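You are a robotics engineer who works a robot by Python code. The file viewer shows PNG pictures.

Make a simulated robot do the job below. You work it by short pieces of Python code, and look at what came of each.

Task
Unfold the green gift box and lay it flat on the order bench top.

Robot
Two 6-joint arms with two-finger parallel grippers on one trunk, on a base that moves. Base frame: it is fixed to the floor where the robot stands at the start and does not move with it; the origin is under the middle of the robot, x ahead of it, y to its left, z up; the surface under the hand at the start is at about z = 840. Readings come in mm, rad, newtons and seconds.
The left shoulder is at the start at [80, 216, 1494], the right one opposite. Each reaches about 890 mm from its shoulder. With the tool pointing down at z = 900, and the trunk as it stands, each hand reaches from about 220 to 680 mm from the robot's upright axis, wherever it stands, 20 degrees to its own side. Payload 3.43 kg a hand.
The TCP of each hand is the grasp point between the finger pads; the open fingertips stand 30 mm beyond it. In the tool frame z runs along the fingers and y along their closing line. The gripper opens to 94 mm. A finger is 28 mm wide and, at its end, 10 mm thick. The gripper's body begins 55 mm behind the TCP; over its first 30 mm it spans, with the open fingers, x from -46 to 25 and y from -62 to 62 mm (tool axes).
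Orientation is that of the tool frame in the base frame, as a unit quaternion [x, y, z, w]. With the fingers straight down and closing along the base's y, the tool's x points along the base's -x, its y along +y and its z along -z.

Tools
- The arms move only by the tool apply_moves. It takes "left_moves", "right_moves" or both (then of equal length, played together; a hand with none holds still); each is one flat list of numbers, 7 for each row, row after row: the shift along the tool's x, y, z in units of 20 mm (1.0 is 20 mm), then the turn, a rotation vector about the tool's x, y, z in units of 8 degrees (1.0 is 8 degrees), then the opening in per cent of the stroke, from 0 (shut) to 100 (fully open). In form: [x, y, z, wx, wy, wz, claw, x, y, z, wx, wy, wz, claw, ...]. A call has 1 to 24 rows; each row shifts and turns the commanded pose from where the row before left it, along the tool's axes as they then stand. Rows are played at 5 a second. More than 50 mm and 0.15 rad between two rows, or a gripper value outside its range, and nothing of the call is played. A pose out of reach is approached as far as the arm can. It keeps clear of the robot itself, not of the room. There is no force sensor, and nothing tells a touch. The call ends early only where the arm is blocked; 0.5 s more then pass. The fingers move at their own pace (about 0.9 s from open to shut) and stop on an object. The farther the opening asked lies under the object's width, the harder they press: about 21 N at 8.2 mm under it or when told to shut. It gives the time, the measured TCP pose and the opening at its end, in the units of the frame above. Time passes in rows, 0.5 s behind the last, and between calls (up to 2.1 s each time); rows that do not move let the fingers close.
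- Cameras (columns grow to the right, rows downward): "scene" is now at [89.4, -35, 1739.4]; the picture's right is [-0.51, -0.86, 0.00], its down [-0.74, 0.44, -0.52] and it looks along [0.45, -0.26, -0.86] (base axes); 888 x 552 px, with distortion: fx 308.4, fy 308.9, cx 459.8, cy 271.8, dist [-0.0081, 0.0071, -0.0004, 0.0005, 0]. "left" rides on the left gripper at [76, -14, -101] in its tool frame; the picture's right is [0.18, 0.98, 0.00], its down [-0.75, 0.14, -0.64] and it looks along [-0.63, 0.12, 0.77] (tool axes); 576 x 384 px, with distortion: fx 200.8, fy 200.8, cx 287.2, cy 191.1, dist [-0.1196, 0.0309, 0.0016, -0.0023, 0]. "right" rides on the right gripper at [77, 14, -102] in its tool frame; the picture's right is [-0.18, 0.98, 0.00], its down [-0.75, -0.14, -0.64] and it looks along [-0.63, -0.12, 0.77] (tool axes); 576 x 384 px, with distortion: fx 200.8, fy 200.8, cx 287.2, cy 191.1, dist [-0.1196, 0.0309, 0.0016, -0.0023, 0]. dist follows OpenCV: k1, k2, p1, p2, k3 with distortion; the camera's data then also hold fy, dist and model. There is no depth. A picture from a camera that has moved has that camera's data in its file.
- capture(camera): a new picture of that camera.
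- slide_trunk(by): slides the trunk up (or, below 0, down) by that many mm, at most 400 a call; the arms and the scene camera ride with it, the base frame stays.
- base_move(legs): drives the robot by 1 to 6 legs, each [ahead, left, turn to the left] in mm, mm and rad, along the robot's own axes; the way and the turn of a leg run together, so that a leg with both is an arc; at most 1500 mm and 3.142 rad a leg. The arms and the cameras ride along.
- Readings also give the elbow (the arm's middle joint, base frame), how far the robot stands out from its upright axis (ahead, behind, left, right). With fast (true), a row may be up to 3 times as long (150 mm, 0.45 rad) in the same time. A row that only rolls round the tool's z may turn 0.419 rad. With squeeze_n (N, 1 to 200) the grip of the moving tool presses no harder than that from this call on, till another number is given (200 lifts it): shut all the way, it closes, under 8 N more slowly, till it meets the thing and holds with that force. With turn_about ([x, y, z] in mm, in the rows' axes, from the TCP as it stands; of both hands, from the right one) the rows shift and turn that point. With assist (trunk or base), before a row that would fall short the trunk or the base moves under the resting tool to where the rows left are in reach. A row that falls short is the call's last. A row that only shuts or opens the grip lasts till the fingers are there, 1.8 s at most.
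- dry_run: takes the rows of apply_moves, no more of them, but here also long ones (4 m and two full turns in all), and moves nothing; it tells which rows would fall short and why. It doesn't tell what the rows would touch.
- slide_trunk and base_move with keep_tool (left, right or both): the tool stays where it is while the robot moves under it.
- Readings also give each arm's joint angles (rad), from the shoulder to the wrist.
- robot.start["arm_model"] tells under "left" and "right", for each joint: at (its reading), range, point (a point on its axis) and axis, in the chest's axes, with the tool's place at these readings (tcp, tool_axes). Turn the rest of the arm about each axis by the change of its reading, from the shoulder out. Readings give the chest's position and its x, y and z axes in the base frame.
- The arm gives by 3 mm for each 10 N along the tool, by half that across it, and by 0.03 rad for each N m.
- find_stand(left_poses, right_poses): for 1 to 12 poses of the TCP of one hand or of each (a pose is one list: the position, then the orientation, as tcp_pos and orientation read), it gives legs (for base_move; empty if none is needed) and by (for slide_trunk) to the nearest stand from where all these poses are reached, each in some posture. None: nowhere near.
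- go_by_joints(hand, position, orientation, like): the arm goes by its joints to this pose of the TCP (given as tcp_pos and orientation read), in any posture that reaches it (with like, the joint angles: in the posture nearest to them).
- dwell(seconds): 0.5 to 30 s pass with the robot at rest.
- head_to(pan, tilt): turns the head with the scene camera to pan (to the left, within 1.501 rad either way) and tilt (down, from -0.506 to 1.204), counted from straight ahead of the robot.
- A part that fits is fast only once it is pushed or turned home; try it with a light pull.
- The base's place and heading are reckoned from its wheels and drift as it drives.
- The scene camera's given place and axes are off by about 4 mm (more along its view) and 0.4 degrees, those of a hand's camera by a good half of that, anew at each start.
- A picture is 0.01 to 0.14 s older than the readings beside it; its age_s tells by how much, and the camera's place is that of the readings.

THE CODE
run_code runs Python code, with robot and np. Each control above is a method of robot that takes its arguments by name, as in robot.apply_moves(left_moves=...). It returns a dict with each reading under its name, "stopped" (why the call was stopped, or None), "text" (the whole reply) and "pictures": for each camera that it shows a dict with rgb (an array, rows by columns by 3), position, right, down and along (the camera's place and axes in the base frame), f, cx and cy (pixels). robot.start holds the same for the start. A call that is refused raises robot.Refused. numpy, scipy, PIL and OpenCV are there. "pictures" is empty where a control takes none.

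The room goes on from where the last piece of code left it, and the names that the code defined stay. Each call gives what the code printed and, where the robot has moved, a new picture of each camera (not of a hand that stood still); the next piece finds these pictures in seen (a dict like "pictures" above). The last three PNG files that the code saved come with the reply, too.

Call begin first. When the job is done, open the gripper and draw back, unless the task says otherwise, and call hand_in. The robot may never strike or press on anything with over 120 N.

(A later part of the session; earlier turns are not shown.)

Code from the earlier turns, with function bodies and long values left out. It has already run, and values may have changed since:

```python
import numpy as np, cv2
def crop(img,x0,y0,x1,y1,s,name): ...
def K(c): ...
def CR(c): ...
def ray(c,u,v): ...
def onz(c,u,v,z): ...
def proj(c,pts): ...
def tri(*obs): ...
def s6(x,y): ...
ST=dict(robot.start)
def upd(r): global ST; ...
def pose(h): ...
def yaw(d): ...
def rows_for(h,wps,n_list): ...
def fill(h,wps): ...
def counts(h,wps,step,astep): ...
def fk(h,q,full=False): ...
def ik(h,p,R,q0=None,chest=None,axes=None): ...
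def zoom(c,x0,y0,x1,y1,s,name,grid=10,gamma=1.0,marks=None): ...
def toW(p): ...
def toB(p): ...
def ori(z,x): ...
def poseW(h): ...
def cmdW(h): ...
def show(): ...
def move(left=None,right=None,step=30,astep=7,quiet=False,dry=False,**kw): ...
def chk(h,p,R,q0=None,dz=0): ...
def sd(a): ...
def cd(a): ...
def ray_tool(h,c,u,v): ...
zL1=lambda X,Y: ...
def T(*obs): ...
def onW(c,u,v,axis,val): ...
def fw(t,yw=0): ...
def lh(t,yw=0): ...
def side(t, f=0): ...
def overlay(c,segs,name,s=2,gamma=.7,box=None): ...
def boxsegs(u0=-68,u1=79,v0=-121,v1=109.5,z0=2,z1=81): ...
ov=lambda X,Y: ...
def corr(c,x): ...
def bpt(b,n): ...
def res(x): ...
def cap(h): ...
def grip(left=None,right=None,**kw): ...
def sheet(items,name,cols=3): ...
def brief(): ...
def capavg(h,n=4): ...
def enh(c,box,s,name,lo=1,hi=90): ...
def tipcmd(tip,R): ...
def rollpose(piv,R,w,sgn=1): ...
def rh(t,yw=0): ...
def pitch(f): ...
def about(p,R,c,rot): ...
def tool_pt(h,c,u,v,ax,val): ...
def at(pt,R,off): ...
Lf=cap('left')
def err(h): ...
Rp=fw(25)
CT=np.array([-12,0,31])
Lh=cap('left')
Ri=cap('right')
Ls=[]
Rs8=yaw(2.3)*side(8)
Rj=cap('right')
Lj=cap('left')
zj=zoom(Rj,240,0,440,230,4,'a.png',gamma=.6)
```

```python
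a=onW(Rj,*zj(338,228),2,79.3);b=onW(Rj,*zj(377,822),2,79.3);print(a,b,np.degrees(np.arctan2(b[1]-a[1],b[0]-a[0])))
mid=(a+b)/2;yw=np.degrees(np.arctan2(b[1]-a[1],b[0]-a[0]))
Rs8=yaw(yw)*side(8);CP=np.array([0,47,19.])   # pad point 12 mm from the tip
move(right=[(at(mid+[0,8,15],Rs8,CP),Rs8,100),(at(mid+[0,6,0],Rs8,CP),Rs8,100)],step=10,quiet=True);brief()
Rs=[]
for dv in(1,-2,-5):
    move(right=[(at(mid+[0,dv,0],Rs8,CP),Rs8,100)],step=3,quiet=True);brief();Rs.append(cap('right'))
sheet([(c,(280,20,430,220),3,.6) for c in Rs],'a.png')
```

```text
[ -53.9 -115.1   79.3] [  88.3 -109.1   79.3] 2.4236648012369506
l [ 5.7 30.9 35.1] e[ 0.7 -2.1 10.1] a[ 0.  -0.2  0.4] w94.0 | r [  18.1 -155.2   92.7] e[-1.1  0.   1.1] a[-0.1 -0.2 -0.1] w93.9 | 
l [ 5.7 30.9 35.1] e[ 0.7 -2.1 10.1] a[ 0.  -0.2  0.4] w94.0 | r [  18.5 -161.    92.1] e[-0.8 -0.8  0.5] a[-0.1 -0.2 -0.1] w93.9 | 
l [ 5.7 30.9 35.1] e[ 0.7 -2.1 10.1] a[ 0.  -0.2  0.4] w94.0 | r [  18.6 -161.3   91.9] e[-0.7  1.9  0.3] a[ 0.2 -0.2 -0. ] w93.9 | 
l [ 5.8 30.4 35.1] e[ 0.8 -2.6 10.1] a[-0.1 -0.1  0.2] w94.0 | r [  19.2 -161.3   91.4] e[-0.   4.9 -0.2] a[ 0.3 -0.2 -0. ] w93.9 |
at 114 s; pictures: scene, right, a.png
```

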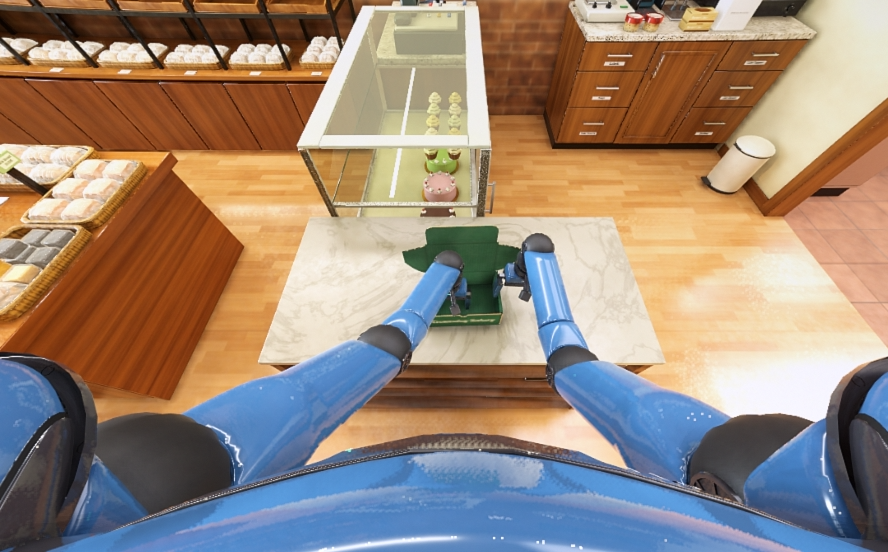

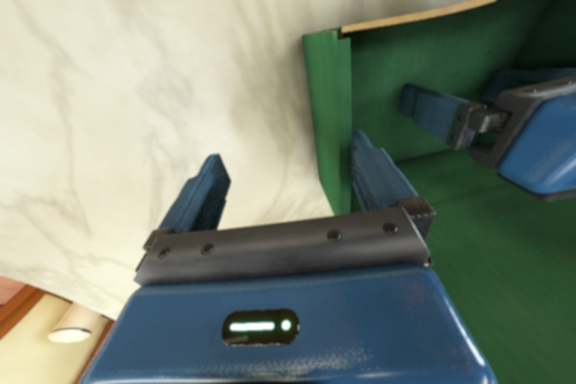

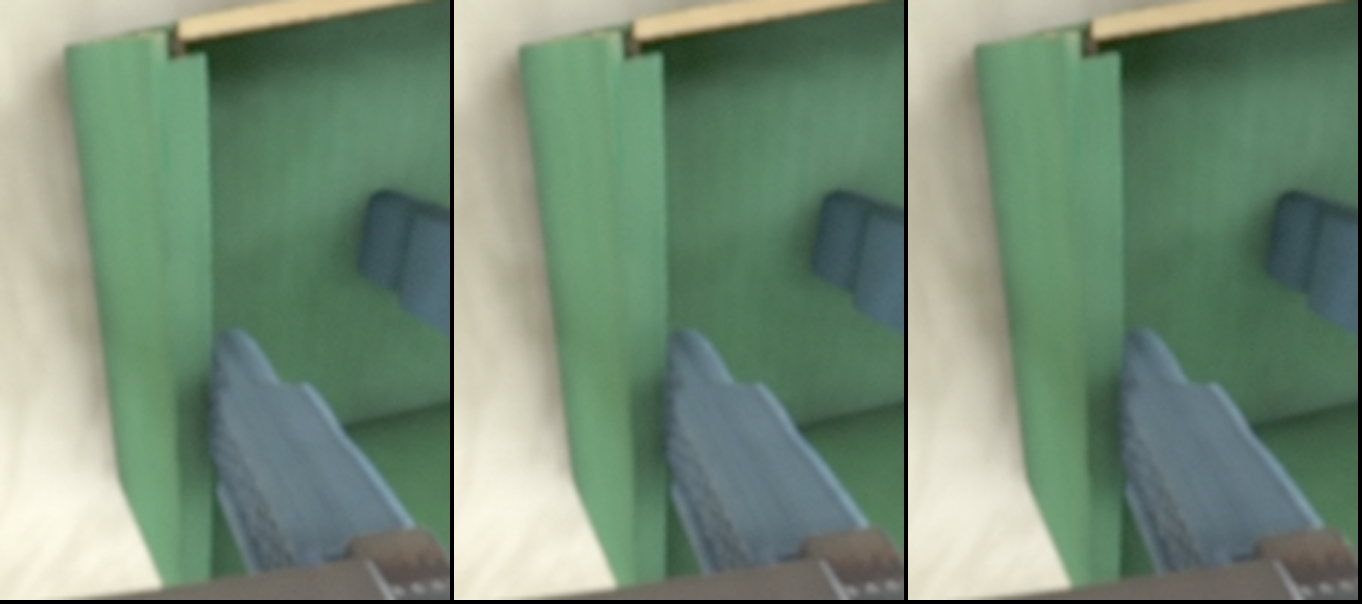

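```python
move(left=[([5,34,20],None)],step=3,quiet=True);brief()
Rs=[];Ls=[]
for dv,dz in((-8,2),(-9,5),(-10,8),(-11,11)):
    move(right=[(at(mid+[0,dv,dz],Rs8,CP),Rs8,100)],step=2,quiet=True);brief();Rs.append(cap('right'));Ls.append(cap('left'))
sheet([(c,(280,20,400,220),2.6,.6) for c in Rs]+[(c,(0,20,160,290),1.92,.55) for c in Ls],'a.png',cols=4)
```

```text
l [ 6.8 30.9 34.6] e[ 1.8 -3.1 14.6] a[-0.1 -0.2  0.1] w94.0 | r [  18.8 -161.9   91.5] e[-0.5  4.3 -0.1] a[ 0.1 -0.3 -0.3] w93.9 | 
l [ 7.  30.6 34.7] e[ 2.  -3.4 14.7] a[ 0.  -0.2  0.1] w93.4 | r [  18.1 -162.8   91.6] e[-1.1  6.4 -2. ] a[ 0.1 -0.3 -0.2] w94.0 | 
l [ 5.3 29.3 35.5] e[ 0.3 -4.7 15.5] a[-0.1 -0.1 -0.1] w92.7 | r [  17.7 -165.5   95.3] e[-1.6  4.7 -1.3] a[-0.  -0.3 -0.3] w93.9 | 
l [ 5.5 29.3 35.5] e[ 0.5 -4.7 15.5] a[ 0.  -0.1 -0.1] w93.2 | r [  17.4 -164.8   97.5] e[-1.9  6.5 -2.1] a[ 0.1 -0.2 -0.1] w94.0 | 
l [ 5.6 29.2 35.5] e[ 0.6 -4.8 15.5] a[-0.1 -0.2 -0.1] w93.2 | r [  16.7 -165.8  101.3] e[-2.6  6.5 -1.3] a[ 0.1 -0.2 -0. ] w94.0 |
at 117 s; pictures: scene, right, a.png
```

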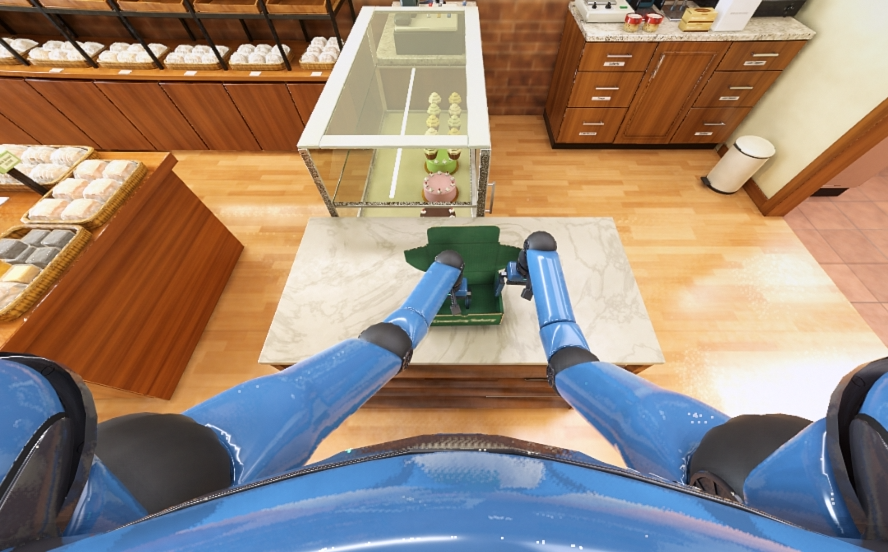

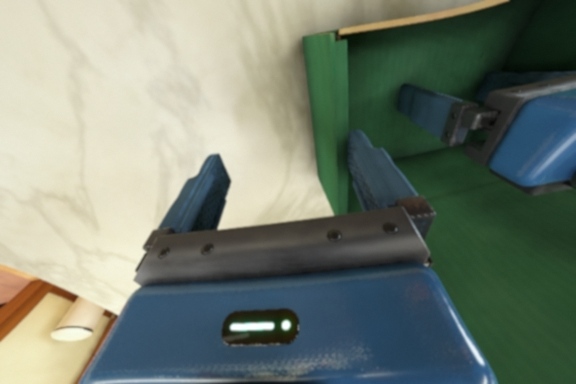

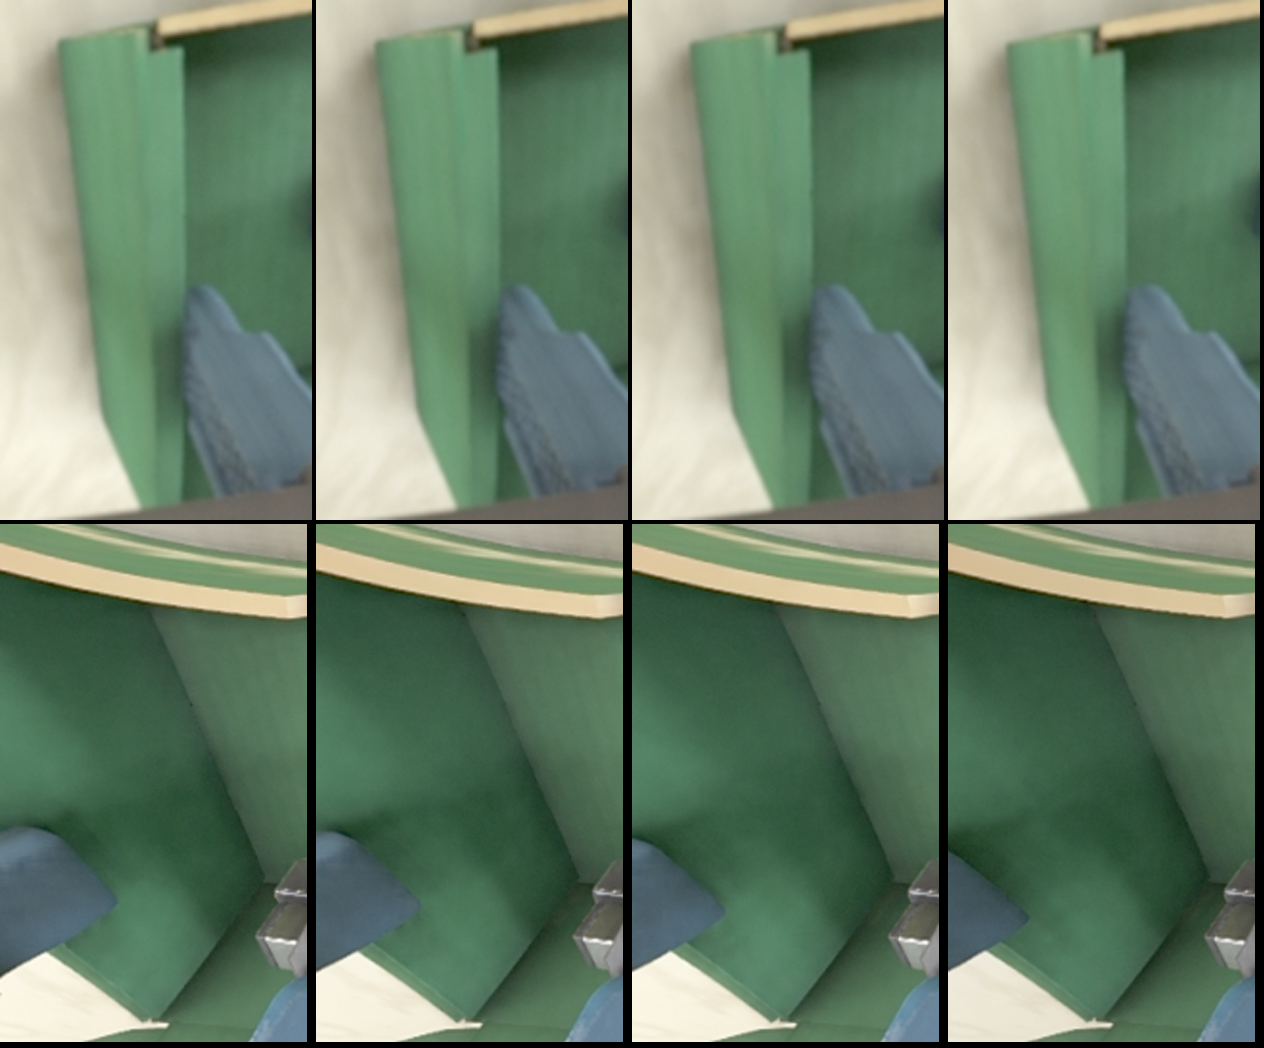

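```python
move(right=[(at(mid+[0,4,10],Rs8,CP),Rs8,100),(at(mid+[0,4,40],Rs8,CP),Rs8,100)],step=5,quiet=True)
move(left=[([5,32,24],None)],step=3,quiet=True);brief()
Rq=yaw(2.4)*rh(20)
q=chk('right',[-62,-110,140],Rq);chk('right',[-62,-80,90],Rq,q)
move(right=[([-20,-190,150],side(10),50),([-62,-150,150],Rq,50),([-62,-100,135],Rq,50),([-62,-84,95],Rq,50)],quiet=True);brief()
Rk=cap('right');zk=zoom(Rk,150,0,450,230,3.5,'a.png',gamma=.6)
```

```text
l [ 5.6 29.1 35.5] e[ 0.6 -2.9 11.5] a[ 0.  -0.2 -0.1] w93.2 | r [  18.4 -157.8  132.2] e[-0.8 -0.6  0.6] a[-0.2 -0.2 -0.1] w93.9 | 
right [ -62 -110  140] q [-0.09, 0.16, 0.0, 1.62, 0.35, -1.75, -1.45] e 0.0
right [-62 -80  90] q [-0.16, 0.17, 0.0, 1.45, 0.35, -1.58, -1.44] e 0.0
l [ 5.6 29.1 35.5] e[ 0.6 -2.9 11.5] a[ 0.  -0.2 -0.1] w93.3 | r [-61.2 -84.   95.9] e[0.8 0.  0.9] a[ 0.3 -0.1 -0.1] w47.6 |
at 125 s; pictures: scene, right, a.png
```

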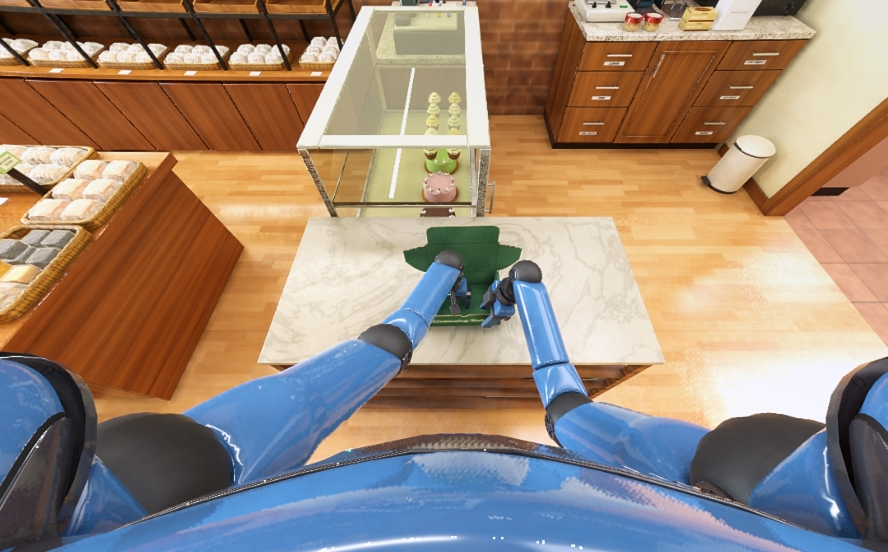

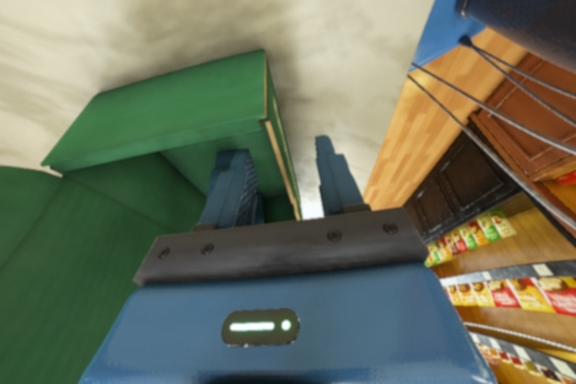

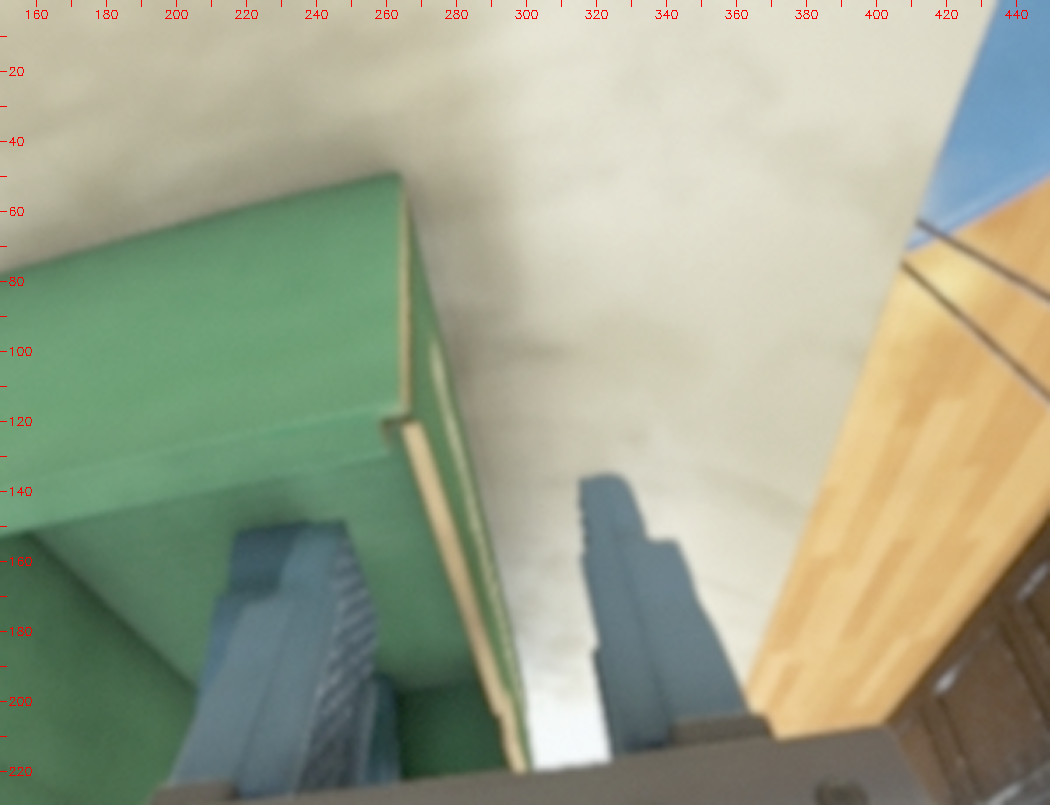

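```python
print(onW(Rk,*zk(405,425),2,77.5),onW(Rk,*zk(490,700),2,77.5))
move(right=[([-78,-84,95],None)],step=10,quiet=True);brief()
Rs=[]
for u in np.arange(-81,-95,-1.5):
    move(right=[([u,-84,95],None)],quiet=True);brief();Rs.append(cap('right'))
sheet([(c,(220,90,320,180),2.5,.6) for c in Rs],'a.png',cols=5)
```

```text
[ -57.3 -117.3   77.5] [-59.4 -23.   77.5]
l [ 5.6 29.1 35.5] e[ 0.6 -2.9 11.5] a[ 0.  -0.2 -0.1] w93.3 | r [-78.9 -84.2  95.8] e[-0.9 -0.2  0.8] a[ 0.3 -0.1 -0.1] w47.6 | 
l [ 5.6 29.1 35.5] e[ 0.6 -2.9 11.5] a[ 0.  -0.2 -0.1] w93.3 | r [-81.7 -85.   96. ] e[-0.7 -1.   1. ] a[ 0.3 -0.1 -0.1] w47.6 | 
l [ 5.6 29.1 35.5] e[ 0.6 -2.9 11.5] a[ 0.  -0.2 -0.1] w93.3 | r [-83.4 -85.2  94.7] e[-0.9 -1.2 -0.3] a[ 0.3 -0.1 -0.1] w48.0 | 
l [ 5.6 29.1 35.5] e[ 0.6 -2.9 11.5] a[ 0.  -0.2 -0.1] w93.3 | r [-83.9 -84.8  97. ] e[ 0.1 -0.8  2. ] a[ 0.3 -0.1 -0.1] w48.0 | 
l [ 5.6 29.1 35.5] e[ 0.6 -2.9 11.5] a[ 0.  -0.2 -0.1] w93.3 | r [-86.  -84.5  96.3] e[-0.5 -0.5  1.3] a[ 0.3  0.  -0.1] w48.0 | 
l [ 5.6 29.1 35.5] e[ 0.6 -2.9 11.5] a[ 0.  -0.2 -0.1] w93.3 | r [-86.9 -84.4  95.9] e[ 0.1 -0.4  0.9] a[ 0.3  0.  -0.1] w48.0 | 
l [ 5.6 29.1 35.5] e[ 0.6 -2.9 11.5] a[ 0.  -0.2 -0.1] w93.3 | r [-89.3 -84.2  97.4] e[-0.8 -0.2  2.4] a[ 0.4 -0.3 -0.2] w48.5 | 
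l [ 5.6 29.1 35.5] e[ 0.6 -2.9 11.5] a[ 0.  -0.1 -0.1] w93.3 | r [-89.2 -83.8  97.2] e[0.8 0.2 2.2] a[ 0.2 -0.5 -0. ] w49.2 | 
l [ 5.2 29.  35.5] e[ 0.2 -3.  11.5] a[ 0.  -0.1 -0.3] w93.3 | r [-90.1 -84.4  96.6] e[ 1.4 -0.4  1.6] a[ 0.2 -0.5 -0. ] w49.0 | 
l [ 5.2 29.  35.5] e[ 0.2 -3.  11.5] a[ 0.  -0.1 -0.3] w93.3 | r [-90.4 -84.4  96.6] e[ 2.6 -0.4  1.6] a[ 0.4 -0.6 -0.2] w49.5 | 
l [ 4.9 28.9 35.6] e[-0.1 -3.1 11.6] a[ 0.   0.  -0.6] w93.3 | r [-91.8 -84.3  96.6] e[ 2.7 -0.3  1.6] a[ 0.3 -0.7 -0.2] w49.5 |
at 131 s; pictures: scene, right, a.png
```

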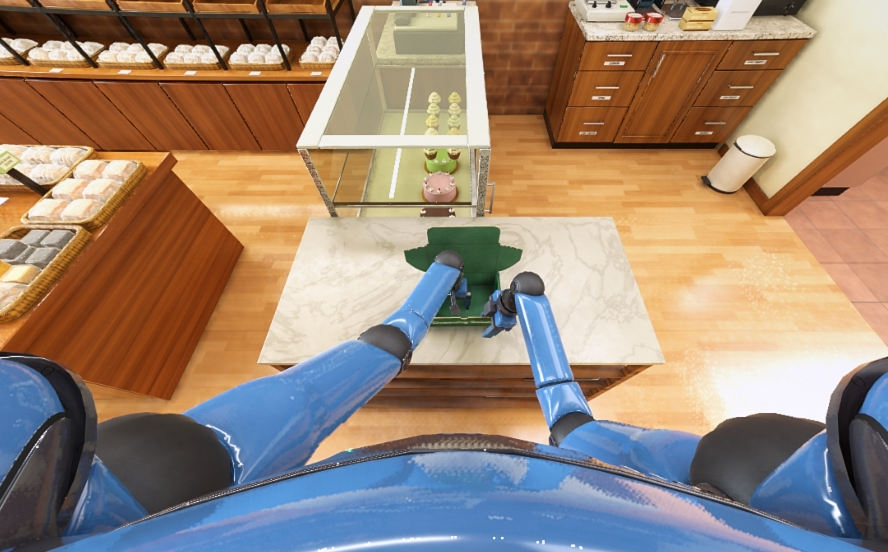

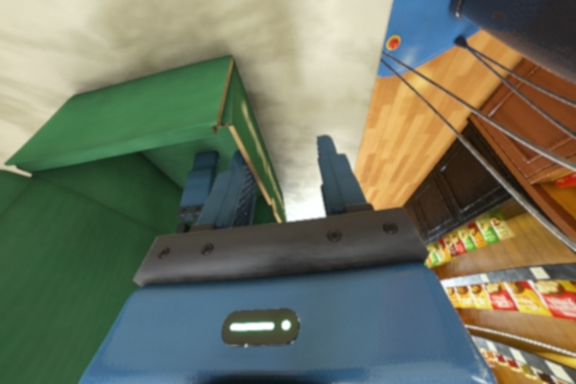

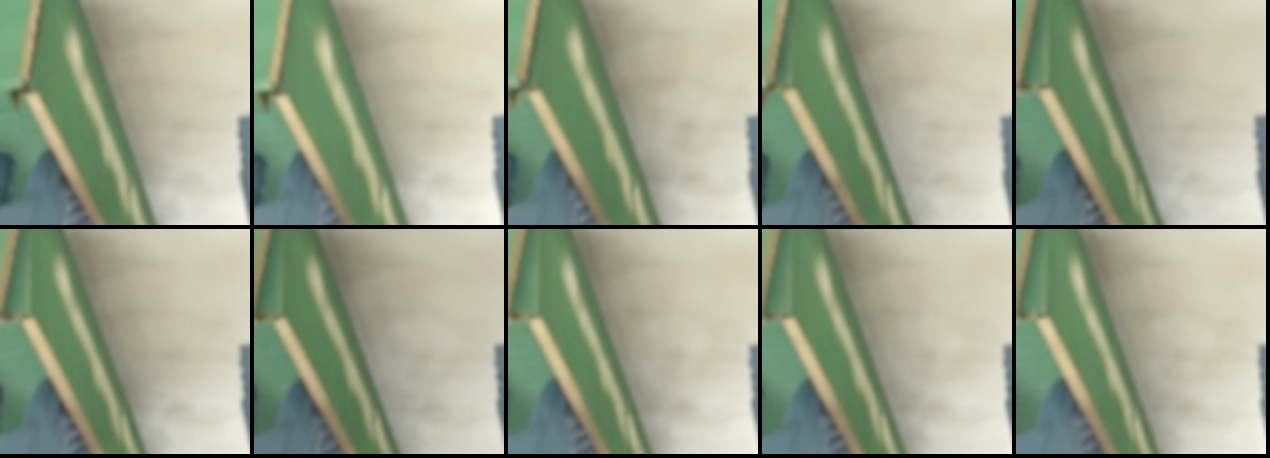

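```python
move(right=[([-45,-84,95],None)],step=10,quiet=True)
for u in(-41,-38,-36):
    move(right=[([u,-84,95],None)],quiet=True);brief()
move(right=[([-58,-84,95],None),([-62,-100,140],None),([-40,-170,150],side(10),100),([12,-160,135],Rs8,100)],quiet=True);brief()
Rj=cap('right');zj=zoom(Rj,240,0,440,230,4,'a.png',gamma=.6)
```

```text
l [ 6.6 28.1 35.9] e[ 1.6 -3.9 11.9] a[ 0.  -0.2 -0.3] w93.4 | r [-42.8 -85.3  95.9] e[-1.8 -1.3  0.9] a[ 0.3  0.2 -0.1] w48.2 | 
l [ 6.8 28.2 35.9] e[ 1.8 -3.8 11.9] a[ 0.  -0.3 -0.2] w93.4 | r [-40.1 -84.2  95.9] e[-2.1 -0.2  0.9] a[ 0.3  0.2 -0.1] w48.2 | 
l [ 6.8 28.2 35.9] e[ 1.8 -3.8 11.9] a[-0.1 -0.4 -0.1] w93.4 | r [-39.2 -83.9  96.5] e[-3.2  0.1  1.5] a[ 0.2  0.3 -0.1] w48.3 | 
l [ 6.9 28.2 35.8] e[ 1.9 -3.8 11.8] a[-0.1 -0.2 -0.2] w93.4 | r [  12.  -159.3  137.4] e[-0.   0.7  2.4] a[ 0.1  0.3 -0.2] w93.6 |
at 138 s; pictures: scene, right, a.png
```

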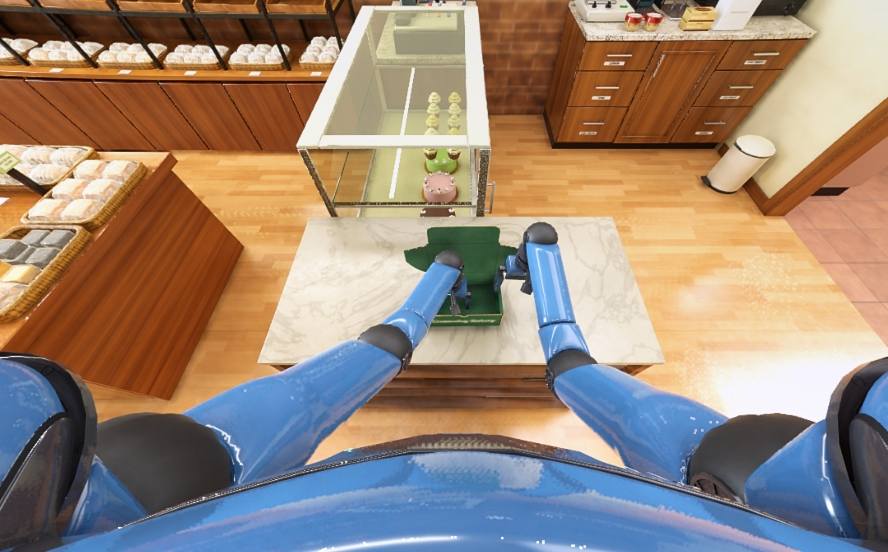

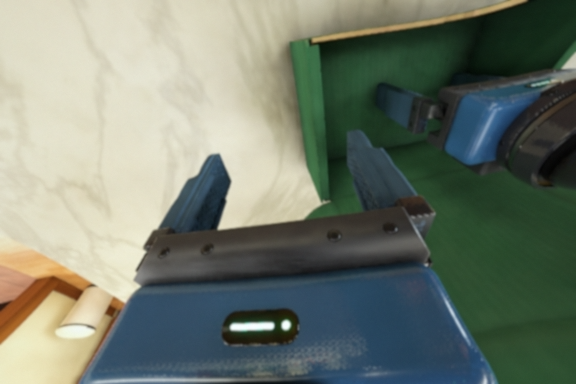

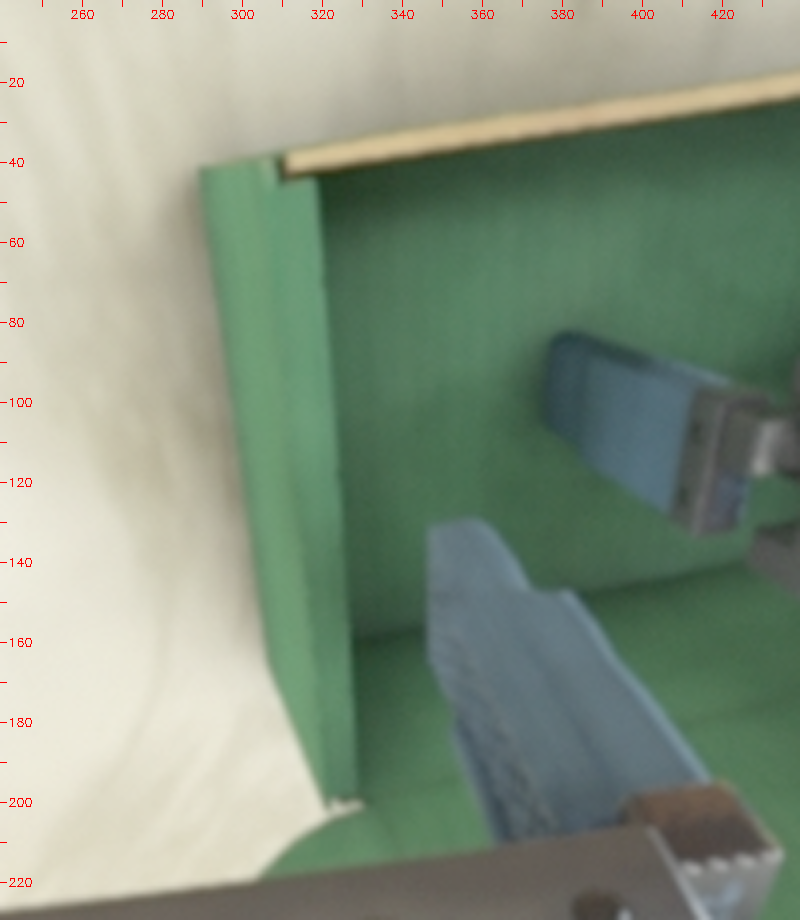

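```python
a=onW(Rj,*zj(319,178),2,79.3);b=onW(Rj,*zj(357,797),2,79.3);print(a,b,np.degrees(np.arctan2(b[1]-a[1],b[0]-a[0])))
mid=(a+b)/2;yw=np.degrees(np.arctan2(b[1]-a[1],b[0]-a[0]))
Rs8=yaw(yw)*side(7);CP=np.array([0,37.6,15.])
move(left=[([6,34,20],None)],step=3,quiet=True)
move(right=[(at(mid+[0,8,22],Rs8,CP),Rs8,80),(at(mid+[0,5,0],Rs8,CP),Rs8,80)],step=10,quiet=True);brief()
Rs=[];Ls=[]
for dv,dz in((-4,1),(-9,2.5),(-14,4.5),(-19,7)):
    move(right=[(at(mid+[0,dv,dz],Rs8,CP),Rs8,80)],step=2,quiet=True);brief();Rs.append(cap('right'));Ls.append(cap('left'))
sheet([(c,(270,20,390,220),2.6,.6) for c in Rs]+[(c,(0,20,160,290),1.92,.55) for c in Ls],'a.png',cols=4)
```

```text
[ -58.1 -116.1   79.3] [  85.9 -113.2   79.3] 1.144452404051379
l [ 6.9 28.2 35.8] e[ 0.9 -5.8 15.8] a[-0.1 -0.2 -0.2] w93.4 | r [  13.5 -148.2   90. ] e[-1.2  0.6  0.4] a[ 0.2 -0.3  0.1] w74.7 | 
l [ 6.9 28.3 35.8] e[ 0.9 -5.7 15.8] a[-0.1 -0.2 -0.2] w93.4 | r [  14.8 -156.3   90.7] e[0.1 1.5 0.1] a[ 0.4 -0.4  0.2] w76.1 | 
l [ 7.  28.3 35.8] e[ 1.  -5.7 15.8] a[-0.2 -0.2 -0.2] w93.4 | r [  14.5 -157.5   92. ] e[-0.2  5.2 -0.1] a[ 0.4  0.1 -0. ] w77.8 | 
l [ 6.3 29.6 35.5] e[ 0.3 -4.4 15.5] a[-0.1 -0.2 -0.2] w93.5 | r [  14.8 -161.6   92.3] e[ 0.1  6.1 -1.8] a[ 0.4  0.1 -0.2] w78.5 | 
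l [ 7.7 27.7 36.3] e[ 1.7 -6.3 16.3] a[-0.2 -0.2 -0.2] w92.7 | r [  14.3 -164.2   92.6] e[-0.4  8.5 -4. ] a[ 0.5  0.1 -0.1] w79.5 |
at 145 s; pictures: scene, right, a.png
```

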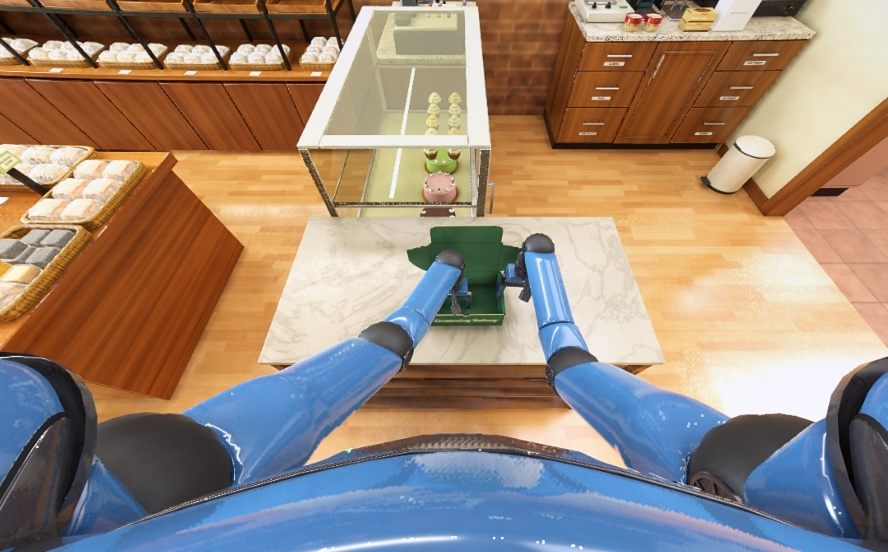

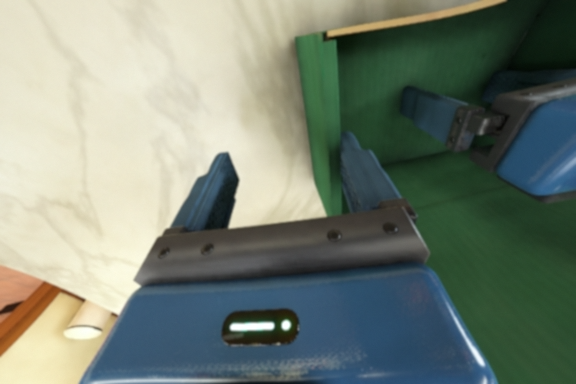

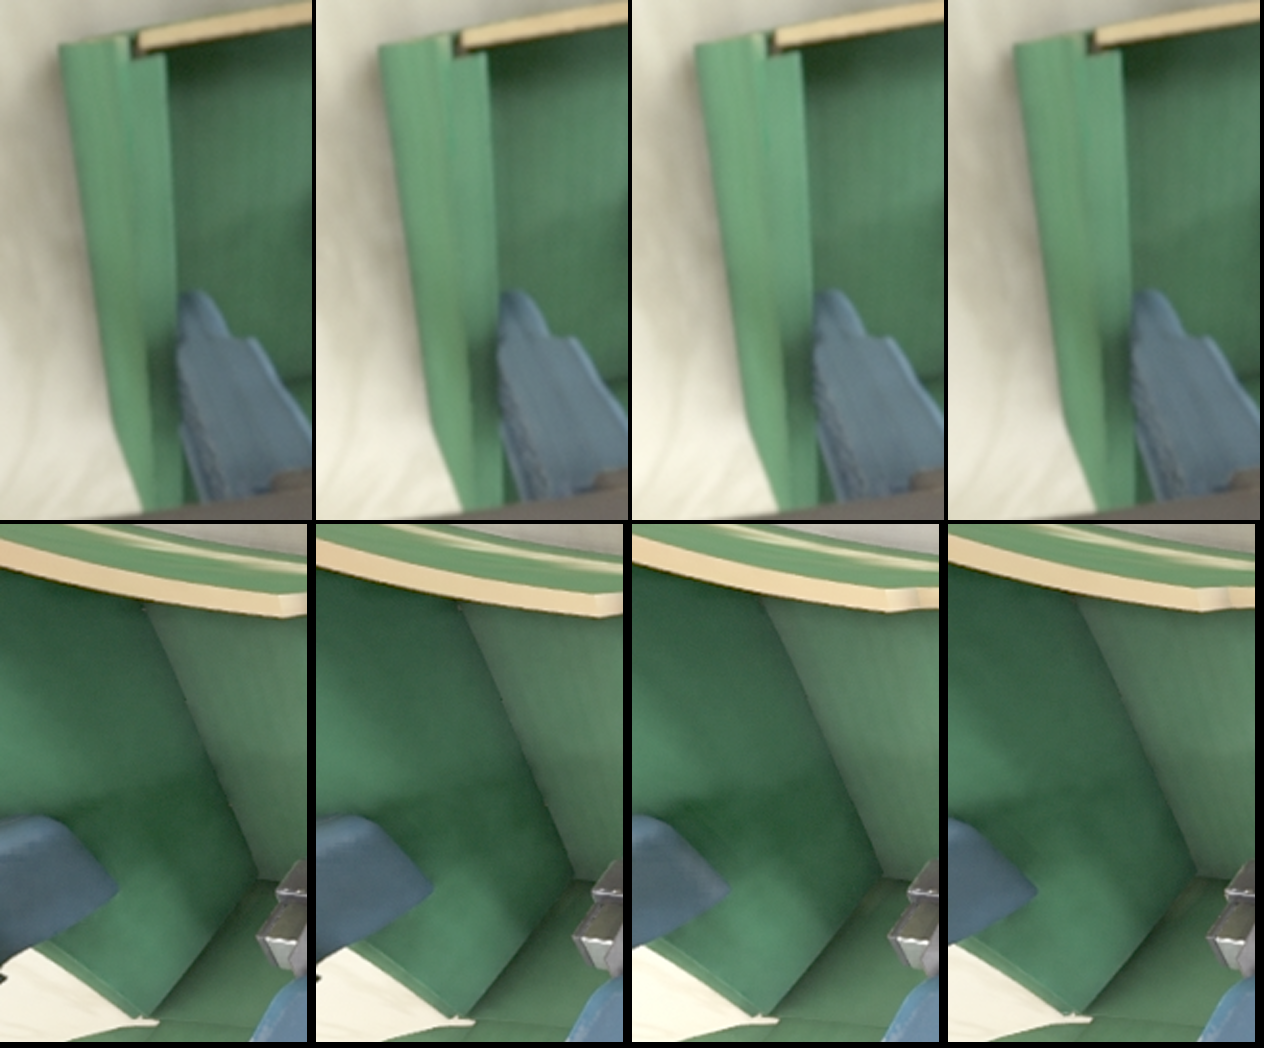

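```python
Rs=[];Ls=[]
for dv,dz in((-24,9),(-29,11),(-34,13),(-39,15)):
    move(right=[(at(mid+[0,dv,dz],Rs8,CP),Rs8,80)],step=2,quiet=True);brief();Rs.append(cap('right'));Ls.append(cap('left'))
    if ST['right_width']>84 or ST['right_width']<77: break
sheet([(c,(270,20,390,220),2.6,.6) for c in Rs]+[(c,(0,20,160,290),1.92,.55) for c in Ls],'a.png',cols=len(Rs))
```

```text
l [ 9.  26.  35.7] e[ 3.  -8.  15.7] a[-0.2 -0.2 -0.2] w91.7 | r [  14.2 -167.6   94.8] e[-0.5 10.2 -3.8] a[ 0.6  0.2 -0.1] w80.5 | 
l [10.6 23.2 34.6] e[  4.6 -10.8  14.6] a[-0.2 -0.2 -0.1] w90.4 | r [  13.6 -171.3   95.2] e[-1.2 11.5 -5.4] a[ 0.7  0.1 -0.1] w81.4 | 
l [ 9.2 19.  35.8] e[  3.2 -15.   15.8] a[-0.1 -0.5  0. ] w88.3 | r [  14.2 -175.2   96.9] e[-0.5 12.6 -5.7] a[ 0.9  0.  -0.1] w80.3 | 
l [ 9.6 18.3 36.1] e[  3.6 -15.7  16.1] a[-0.3 -0.4  0. ] w87.7 | r [  13.6 -180.    97. ] e[-1.1 12.8 -7.6] a[ 0.9  0.1 -0.2] w83.8 |
at 150 s; pictures: scene, right, left, a.png
```

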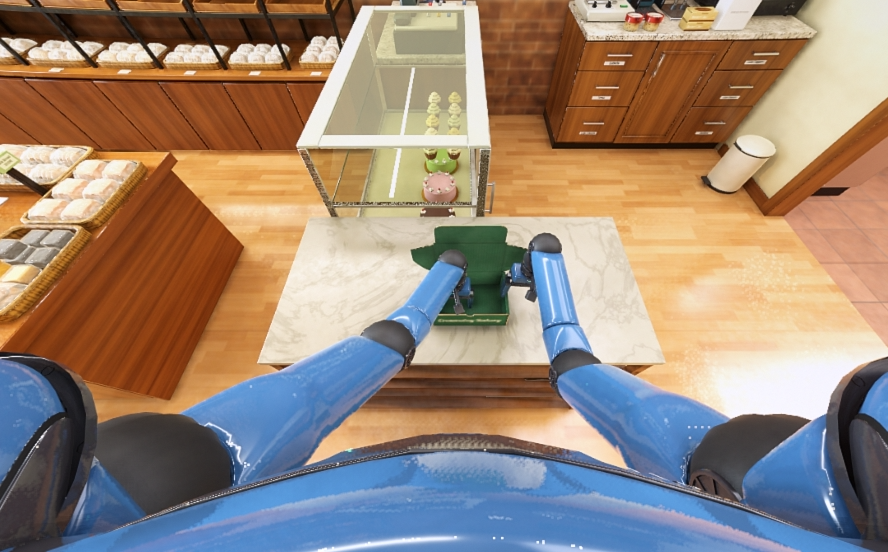

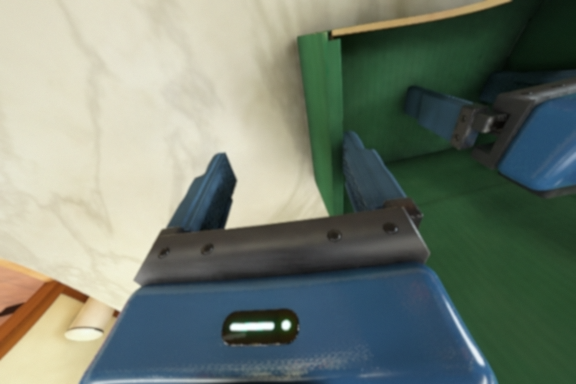

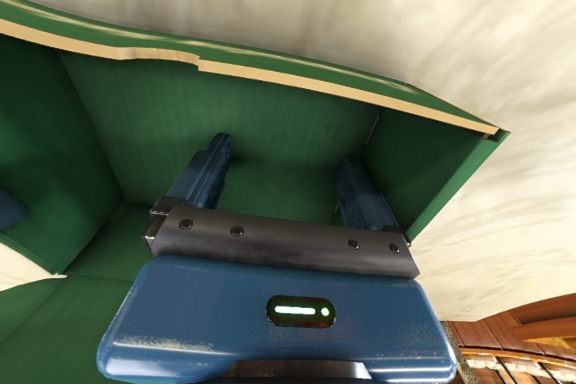

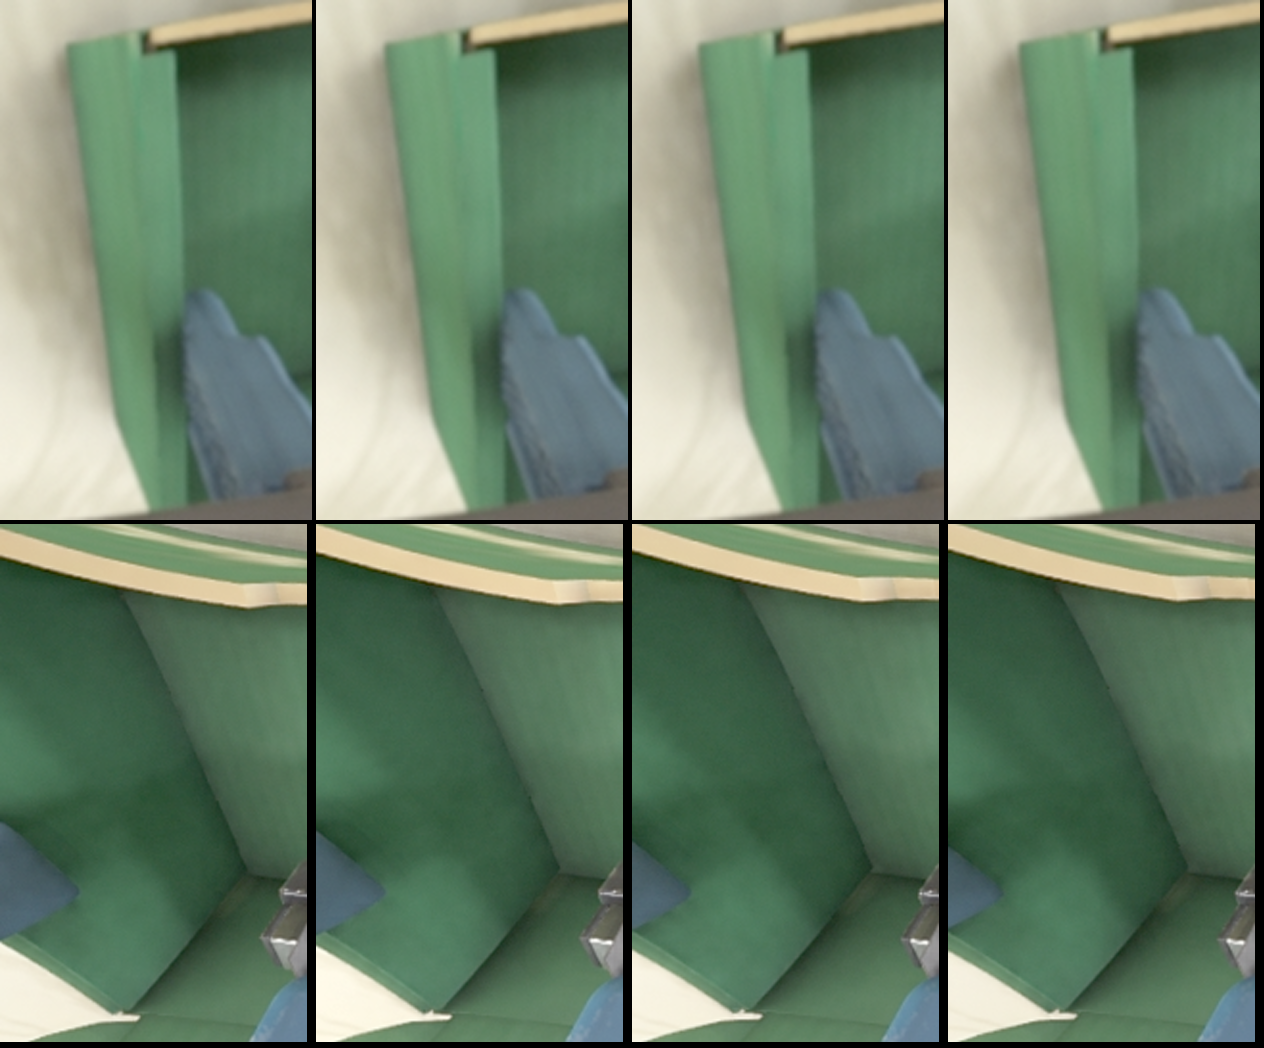

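```python
Lm=capavg('left')
enh(Lm,(320,70,440,230),6,'a.png',hi=75)
enh(Lm,(0,30,170,290),4,'b.png',hi=70)
for dv,dz in((-28,11),(-15,7),(-4,5),(6,5)):
    move(right=[(at(mid+[0,dv,dz],Rs8,CP),Rs8,80)],step=3,quiet=True);brief()
Ln=capavg('left');enh(Ln,(320,70,440,230),6,'c.png',hi=75)
```

```text
l [ 9.8 19.5 33.3] e[  3.8 -14.5  13.3] a[ 0.  -0.5  0. ] w87.8 | r [  14.7 -176.5   96.2] e[ 0.   5.2 -4.4] a[ 0.8  0.1 -0.1] w80.2 | 
l [ 9.5 23.7 35.4] e[  3.5 -10.3  15.4] a[ 0.2 -0.6  0.4] w88.2 | r [  15.7 -169.4   97.8] e[ 1.  -0.6  1.2] a[ 0.7  0.1 -0.2] w76.0 | 
l [ 8.9 25.4 35.6] e[ 2.9 -8.6 15.6] a[ 0.2 -0.4  0.1] w88.2 | r [  15.9 -158.4   95.7] e[ 1.2 -0.6  1.1] a[ 0.4  0.1 -0.1] w75.4 | 
l [ 8.9 25.4 35.6] e[ 2.9 -8.6 15.6] a[ 0.2 -0.4  0.1] w88.2 | r [  15.1 -148.8   96.2] e[ 0.4 -1.   1.6] a[ 0.4 -0.  -0.1] w75.4 |
at 158 s; pictures: scene, right, left, a.png, b.png, c.png
```

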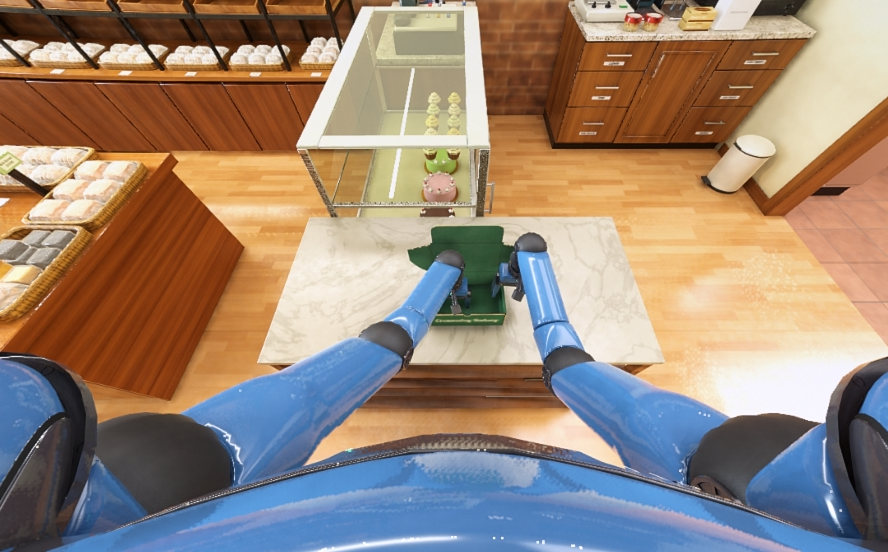

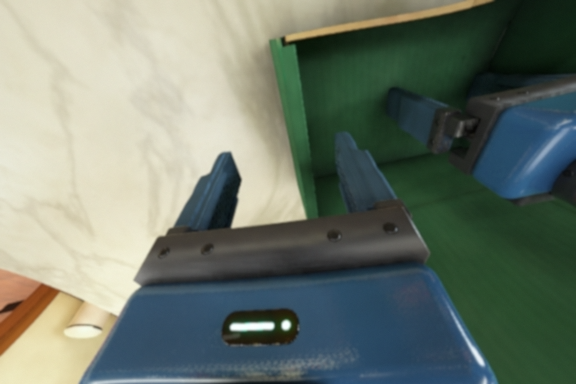

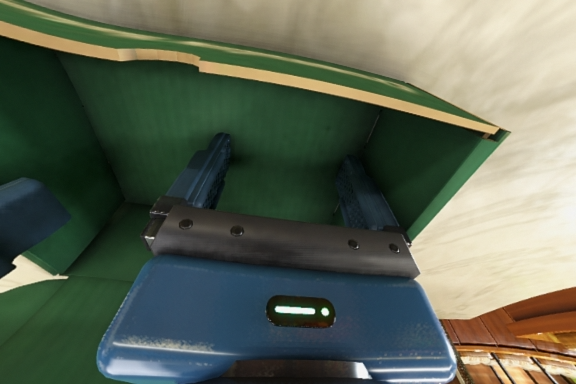

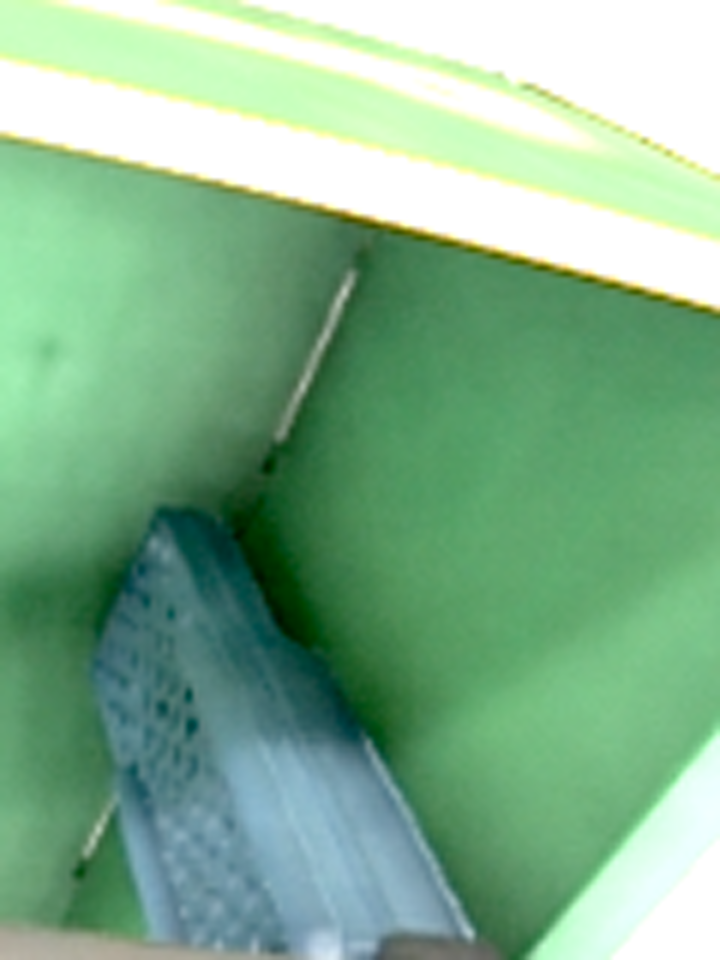

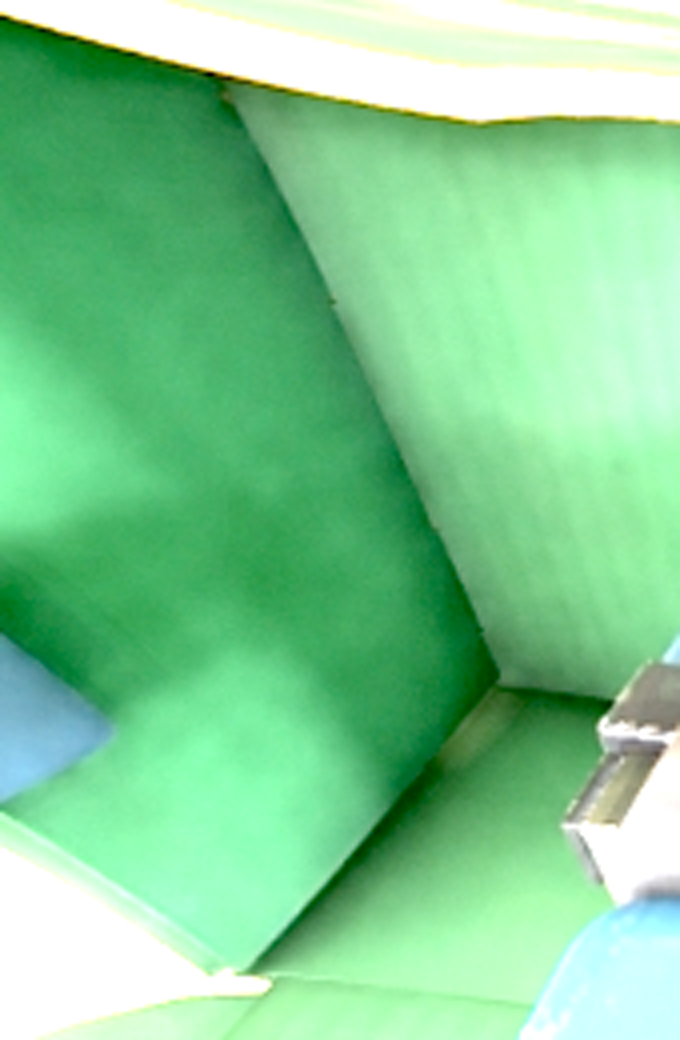

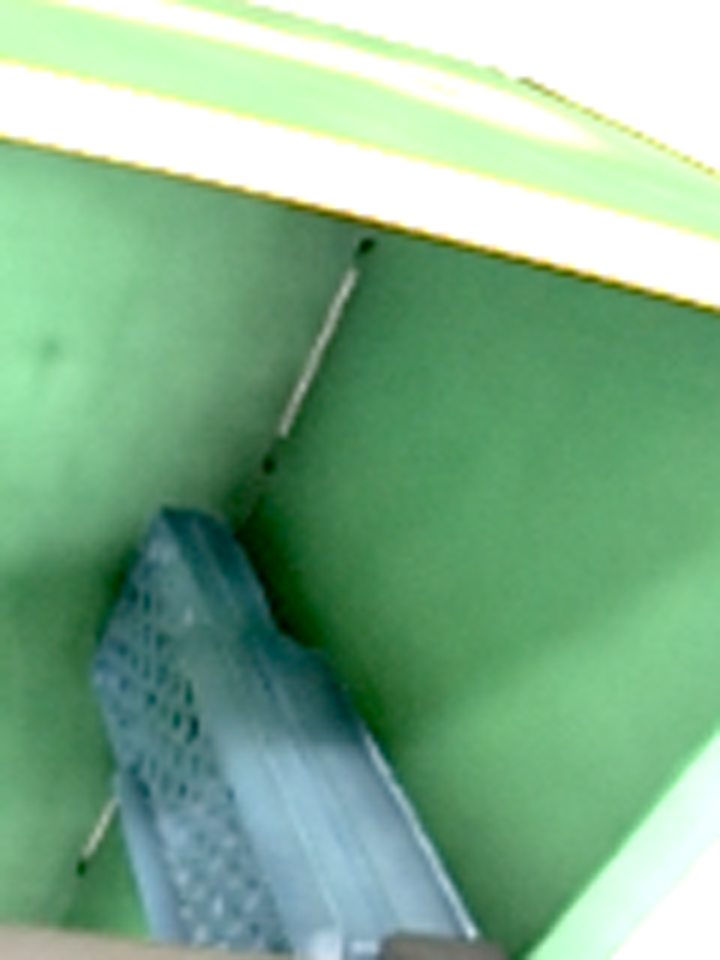

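```python
move(left=[([8,27,28],None),([8,22,40],None),([8,20,60],None)],step=5,quiet=True);brief()
Lo=capavg('left');enh(Lo,(320,50,440,230),5,'b.png',hi=70)
move(left=[([0,0,150],None)],right=[([5,-170,150],None,100),([-20,-260,160],side(10),100)],quiet=True)
move(left=[([-30,0,160],fw(10))],quiet=True)
Lp=cap('left');zp=zoom(Lp,120,20,480,230,3.5,'a.png',gamma=.6)
```

```text
l [ 7.3 19.7 61. ] e[-0.7 -0.3  1. ] a[ 0.1 -0.1 -0.1] w93.9 | r [  17.  -147.3   93.6] e[ 2.3  0.5 -1. ] a[ 0.3  0.2 -0.1] w75.4 | 
Traceback (most recent call last):
  File "code47", line 4, in <module>
    move(left=[([0,0,150],None)],right=[([5,-170,150],None,100),([-20,-260,160],side(10),100)],quiet=True)
    ~~~~^^^^^^^^^^^^^^^^^^^^^^^^^^^^^^^^^^^^^^^^^^^^^^^^^^^^^^^^^^^^^^^^^^^^^^^^^^^^^^^^^^^^^^^^^^^^^^^^^^
  File "code8", line 22, in move
    N=list(np.max(np.array([counts(h,w,step,astep) for h,w in W.items()]),axis=0))
                  ~~~~~~~~^^^^^^^^^^^^^^^^^^^^^^^^^^^^^^^^^^^^^^^^^^^^^^^
ValueError: setting an array element with a sequence. The requested array has an inhomogeneous shape after 1 dimensions. The detected shape was (2,) + inhomogeneous part.
at 161 s; pictures: scene, left, b.png
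```

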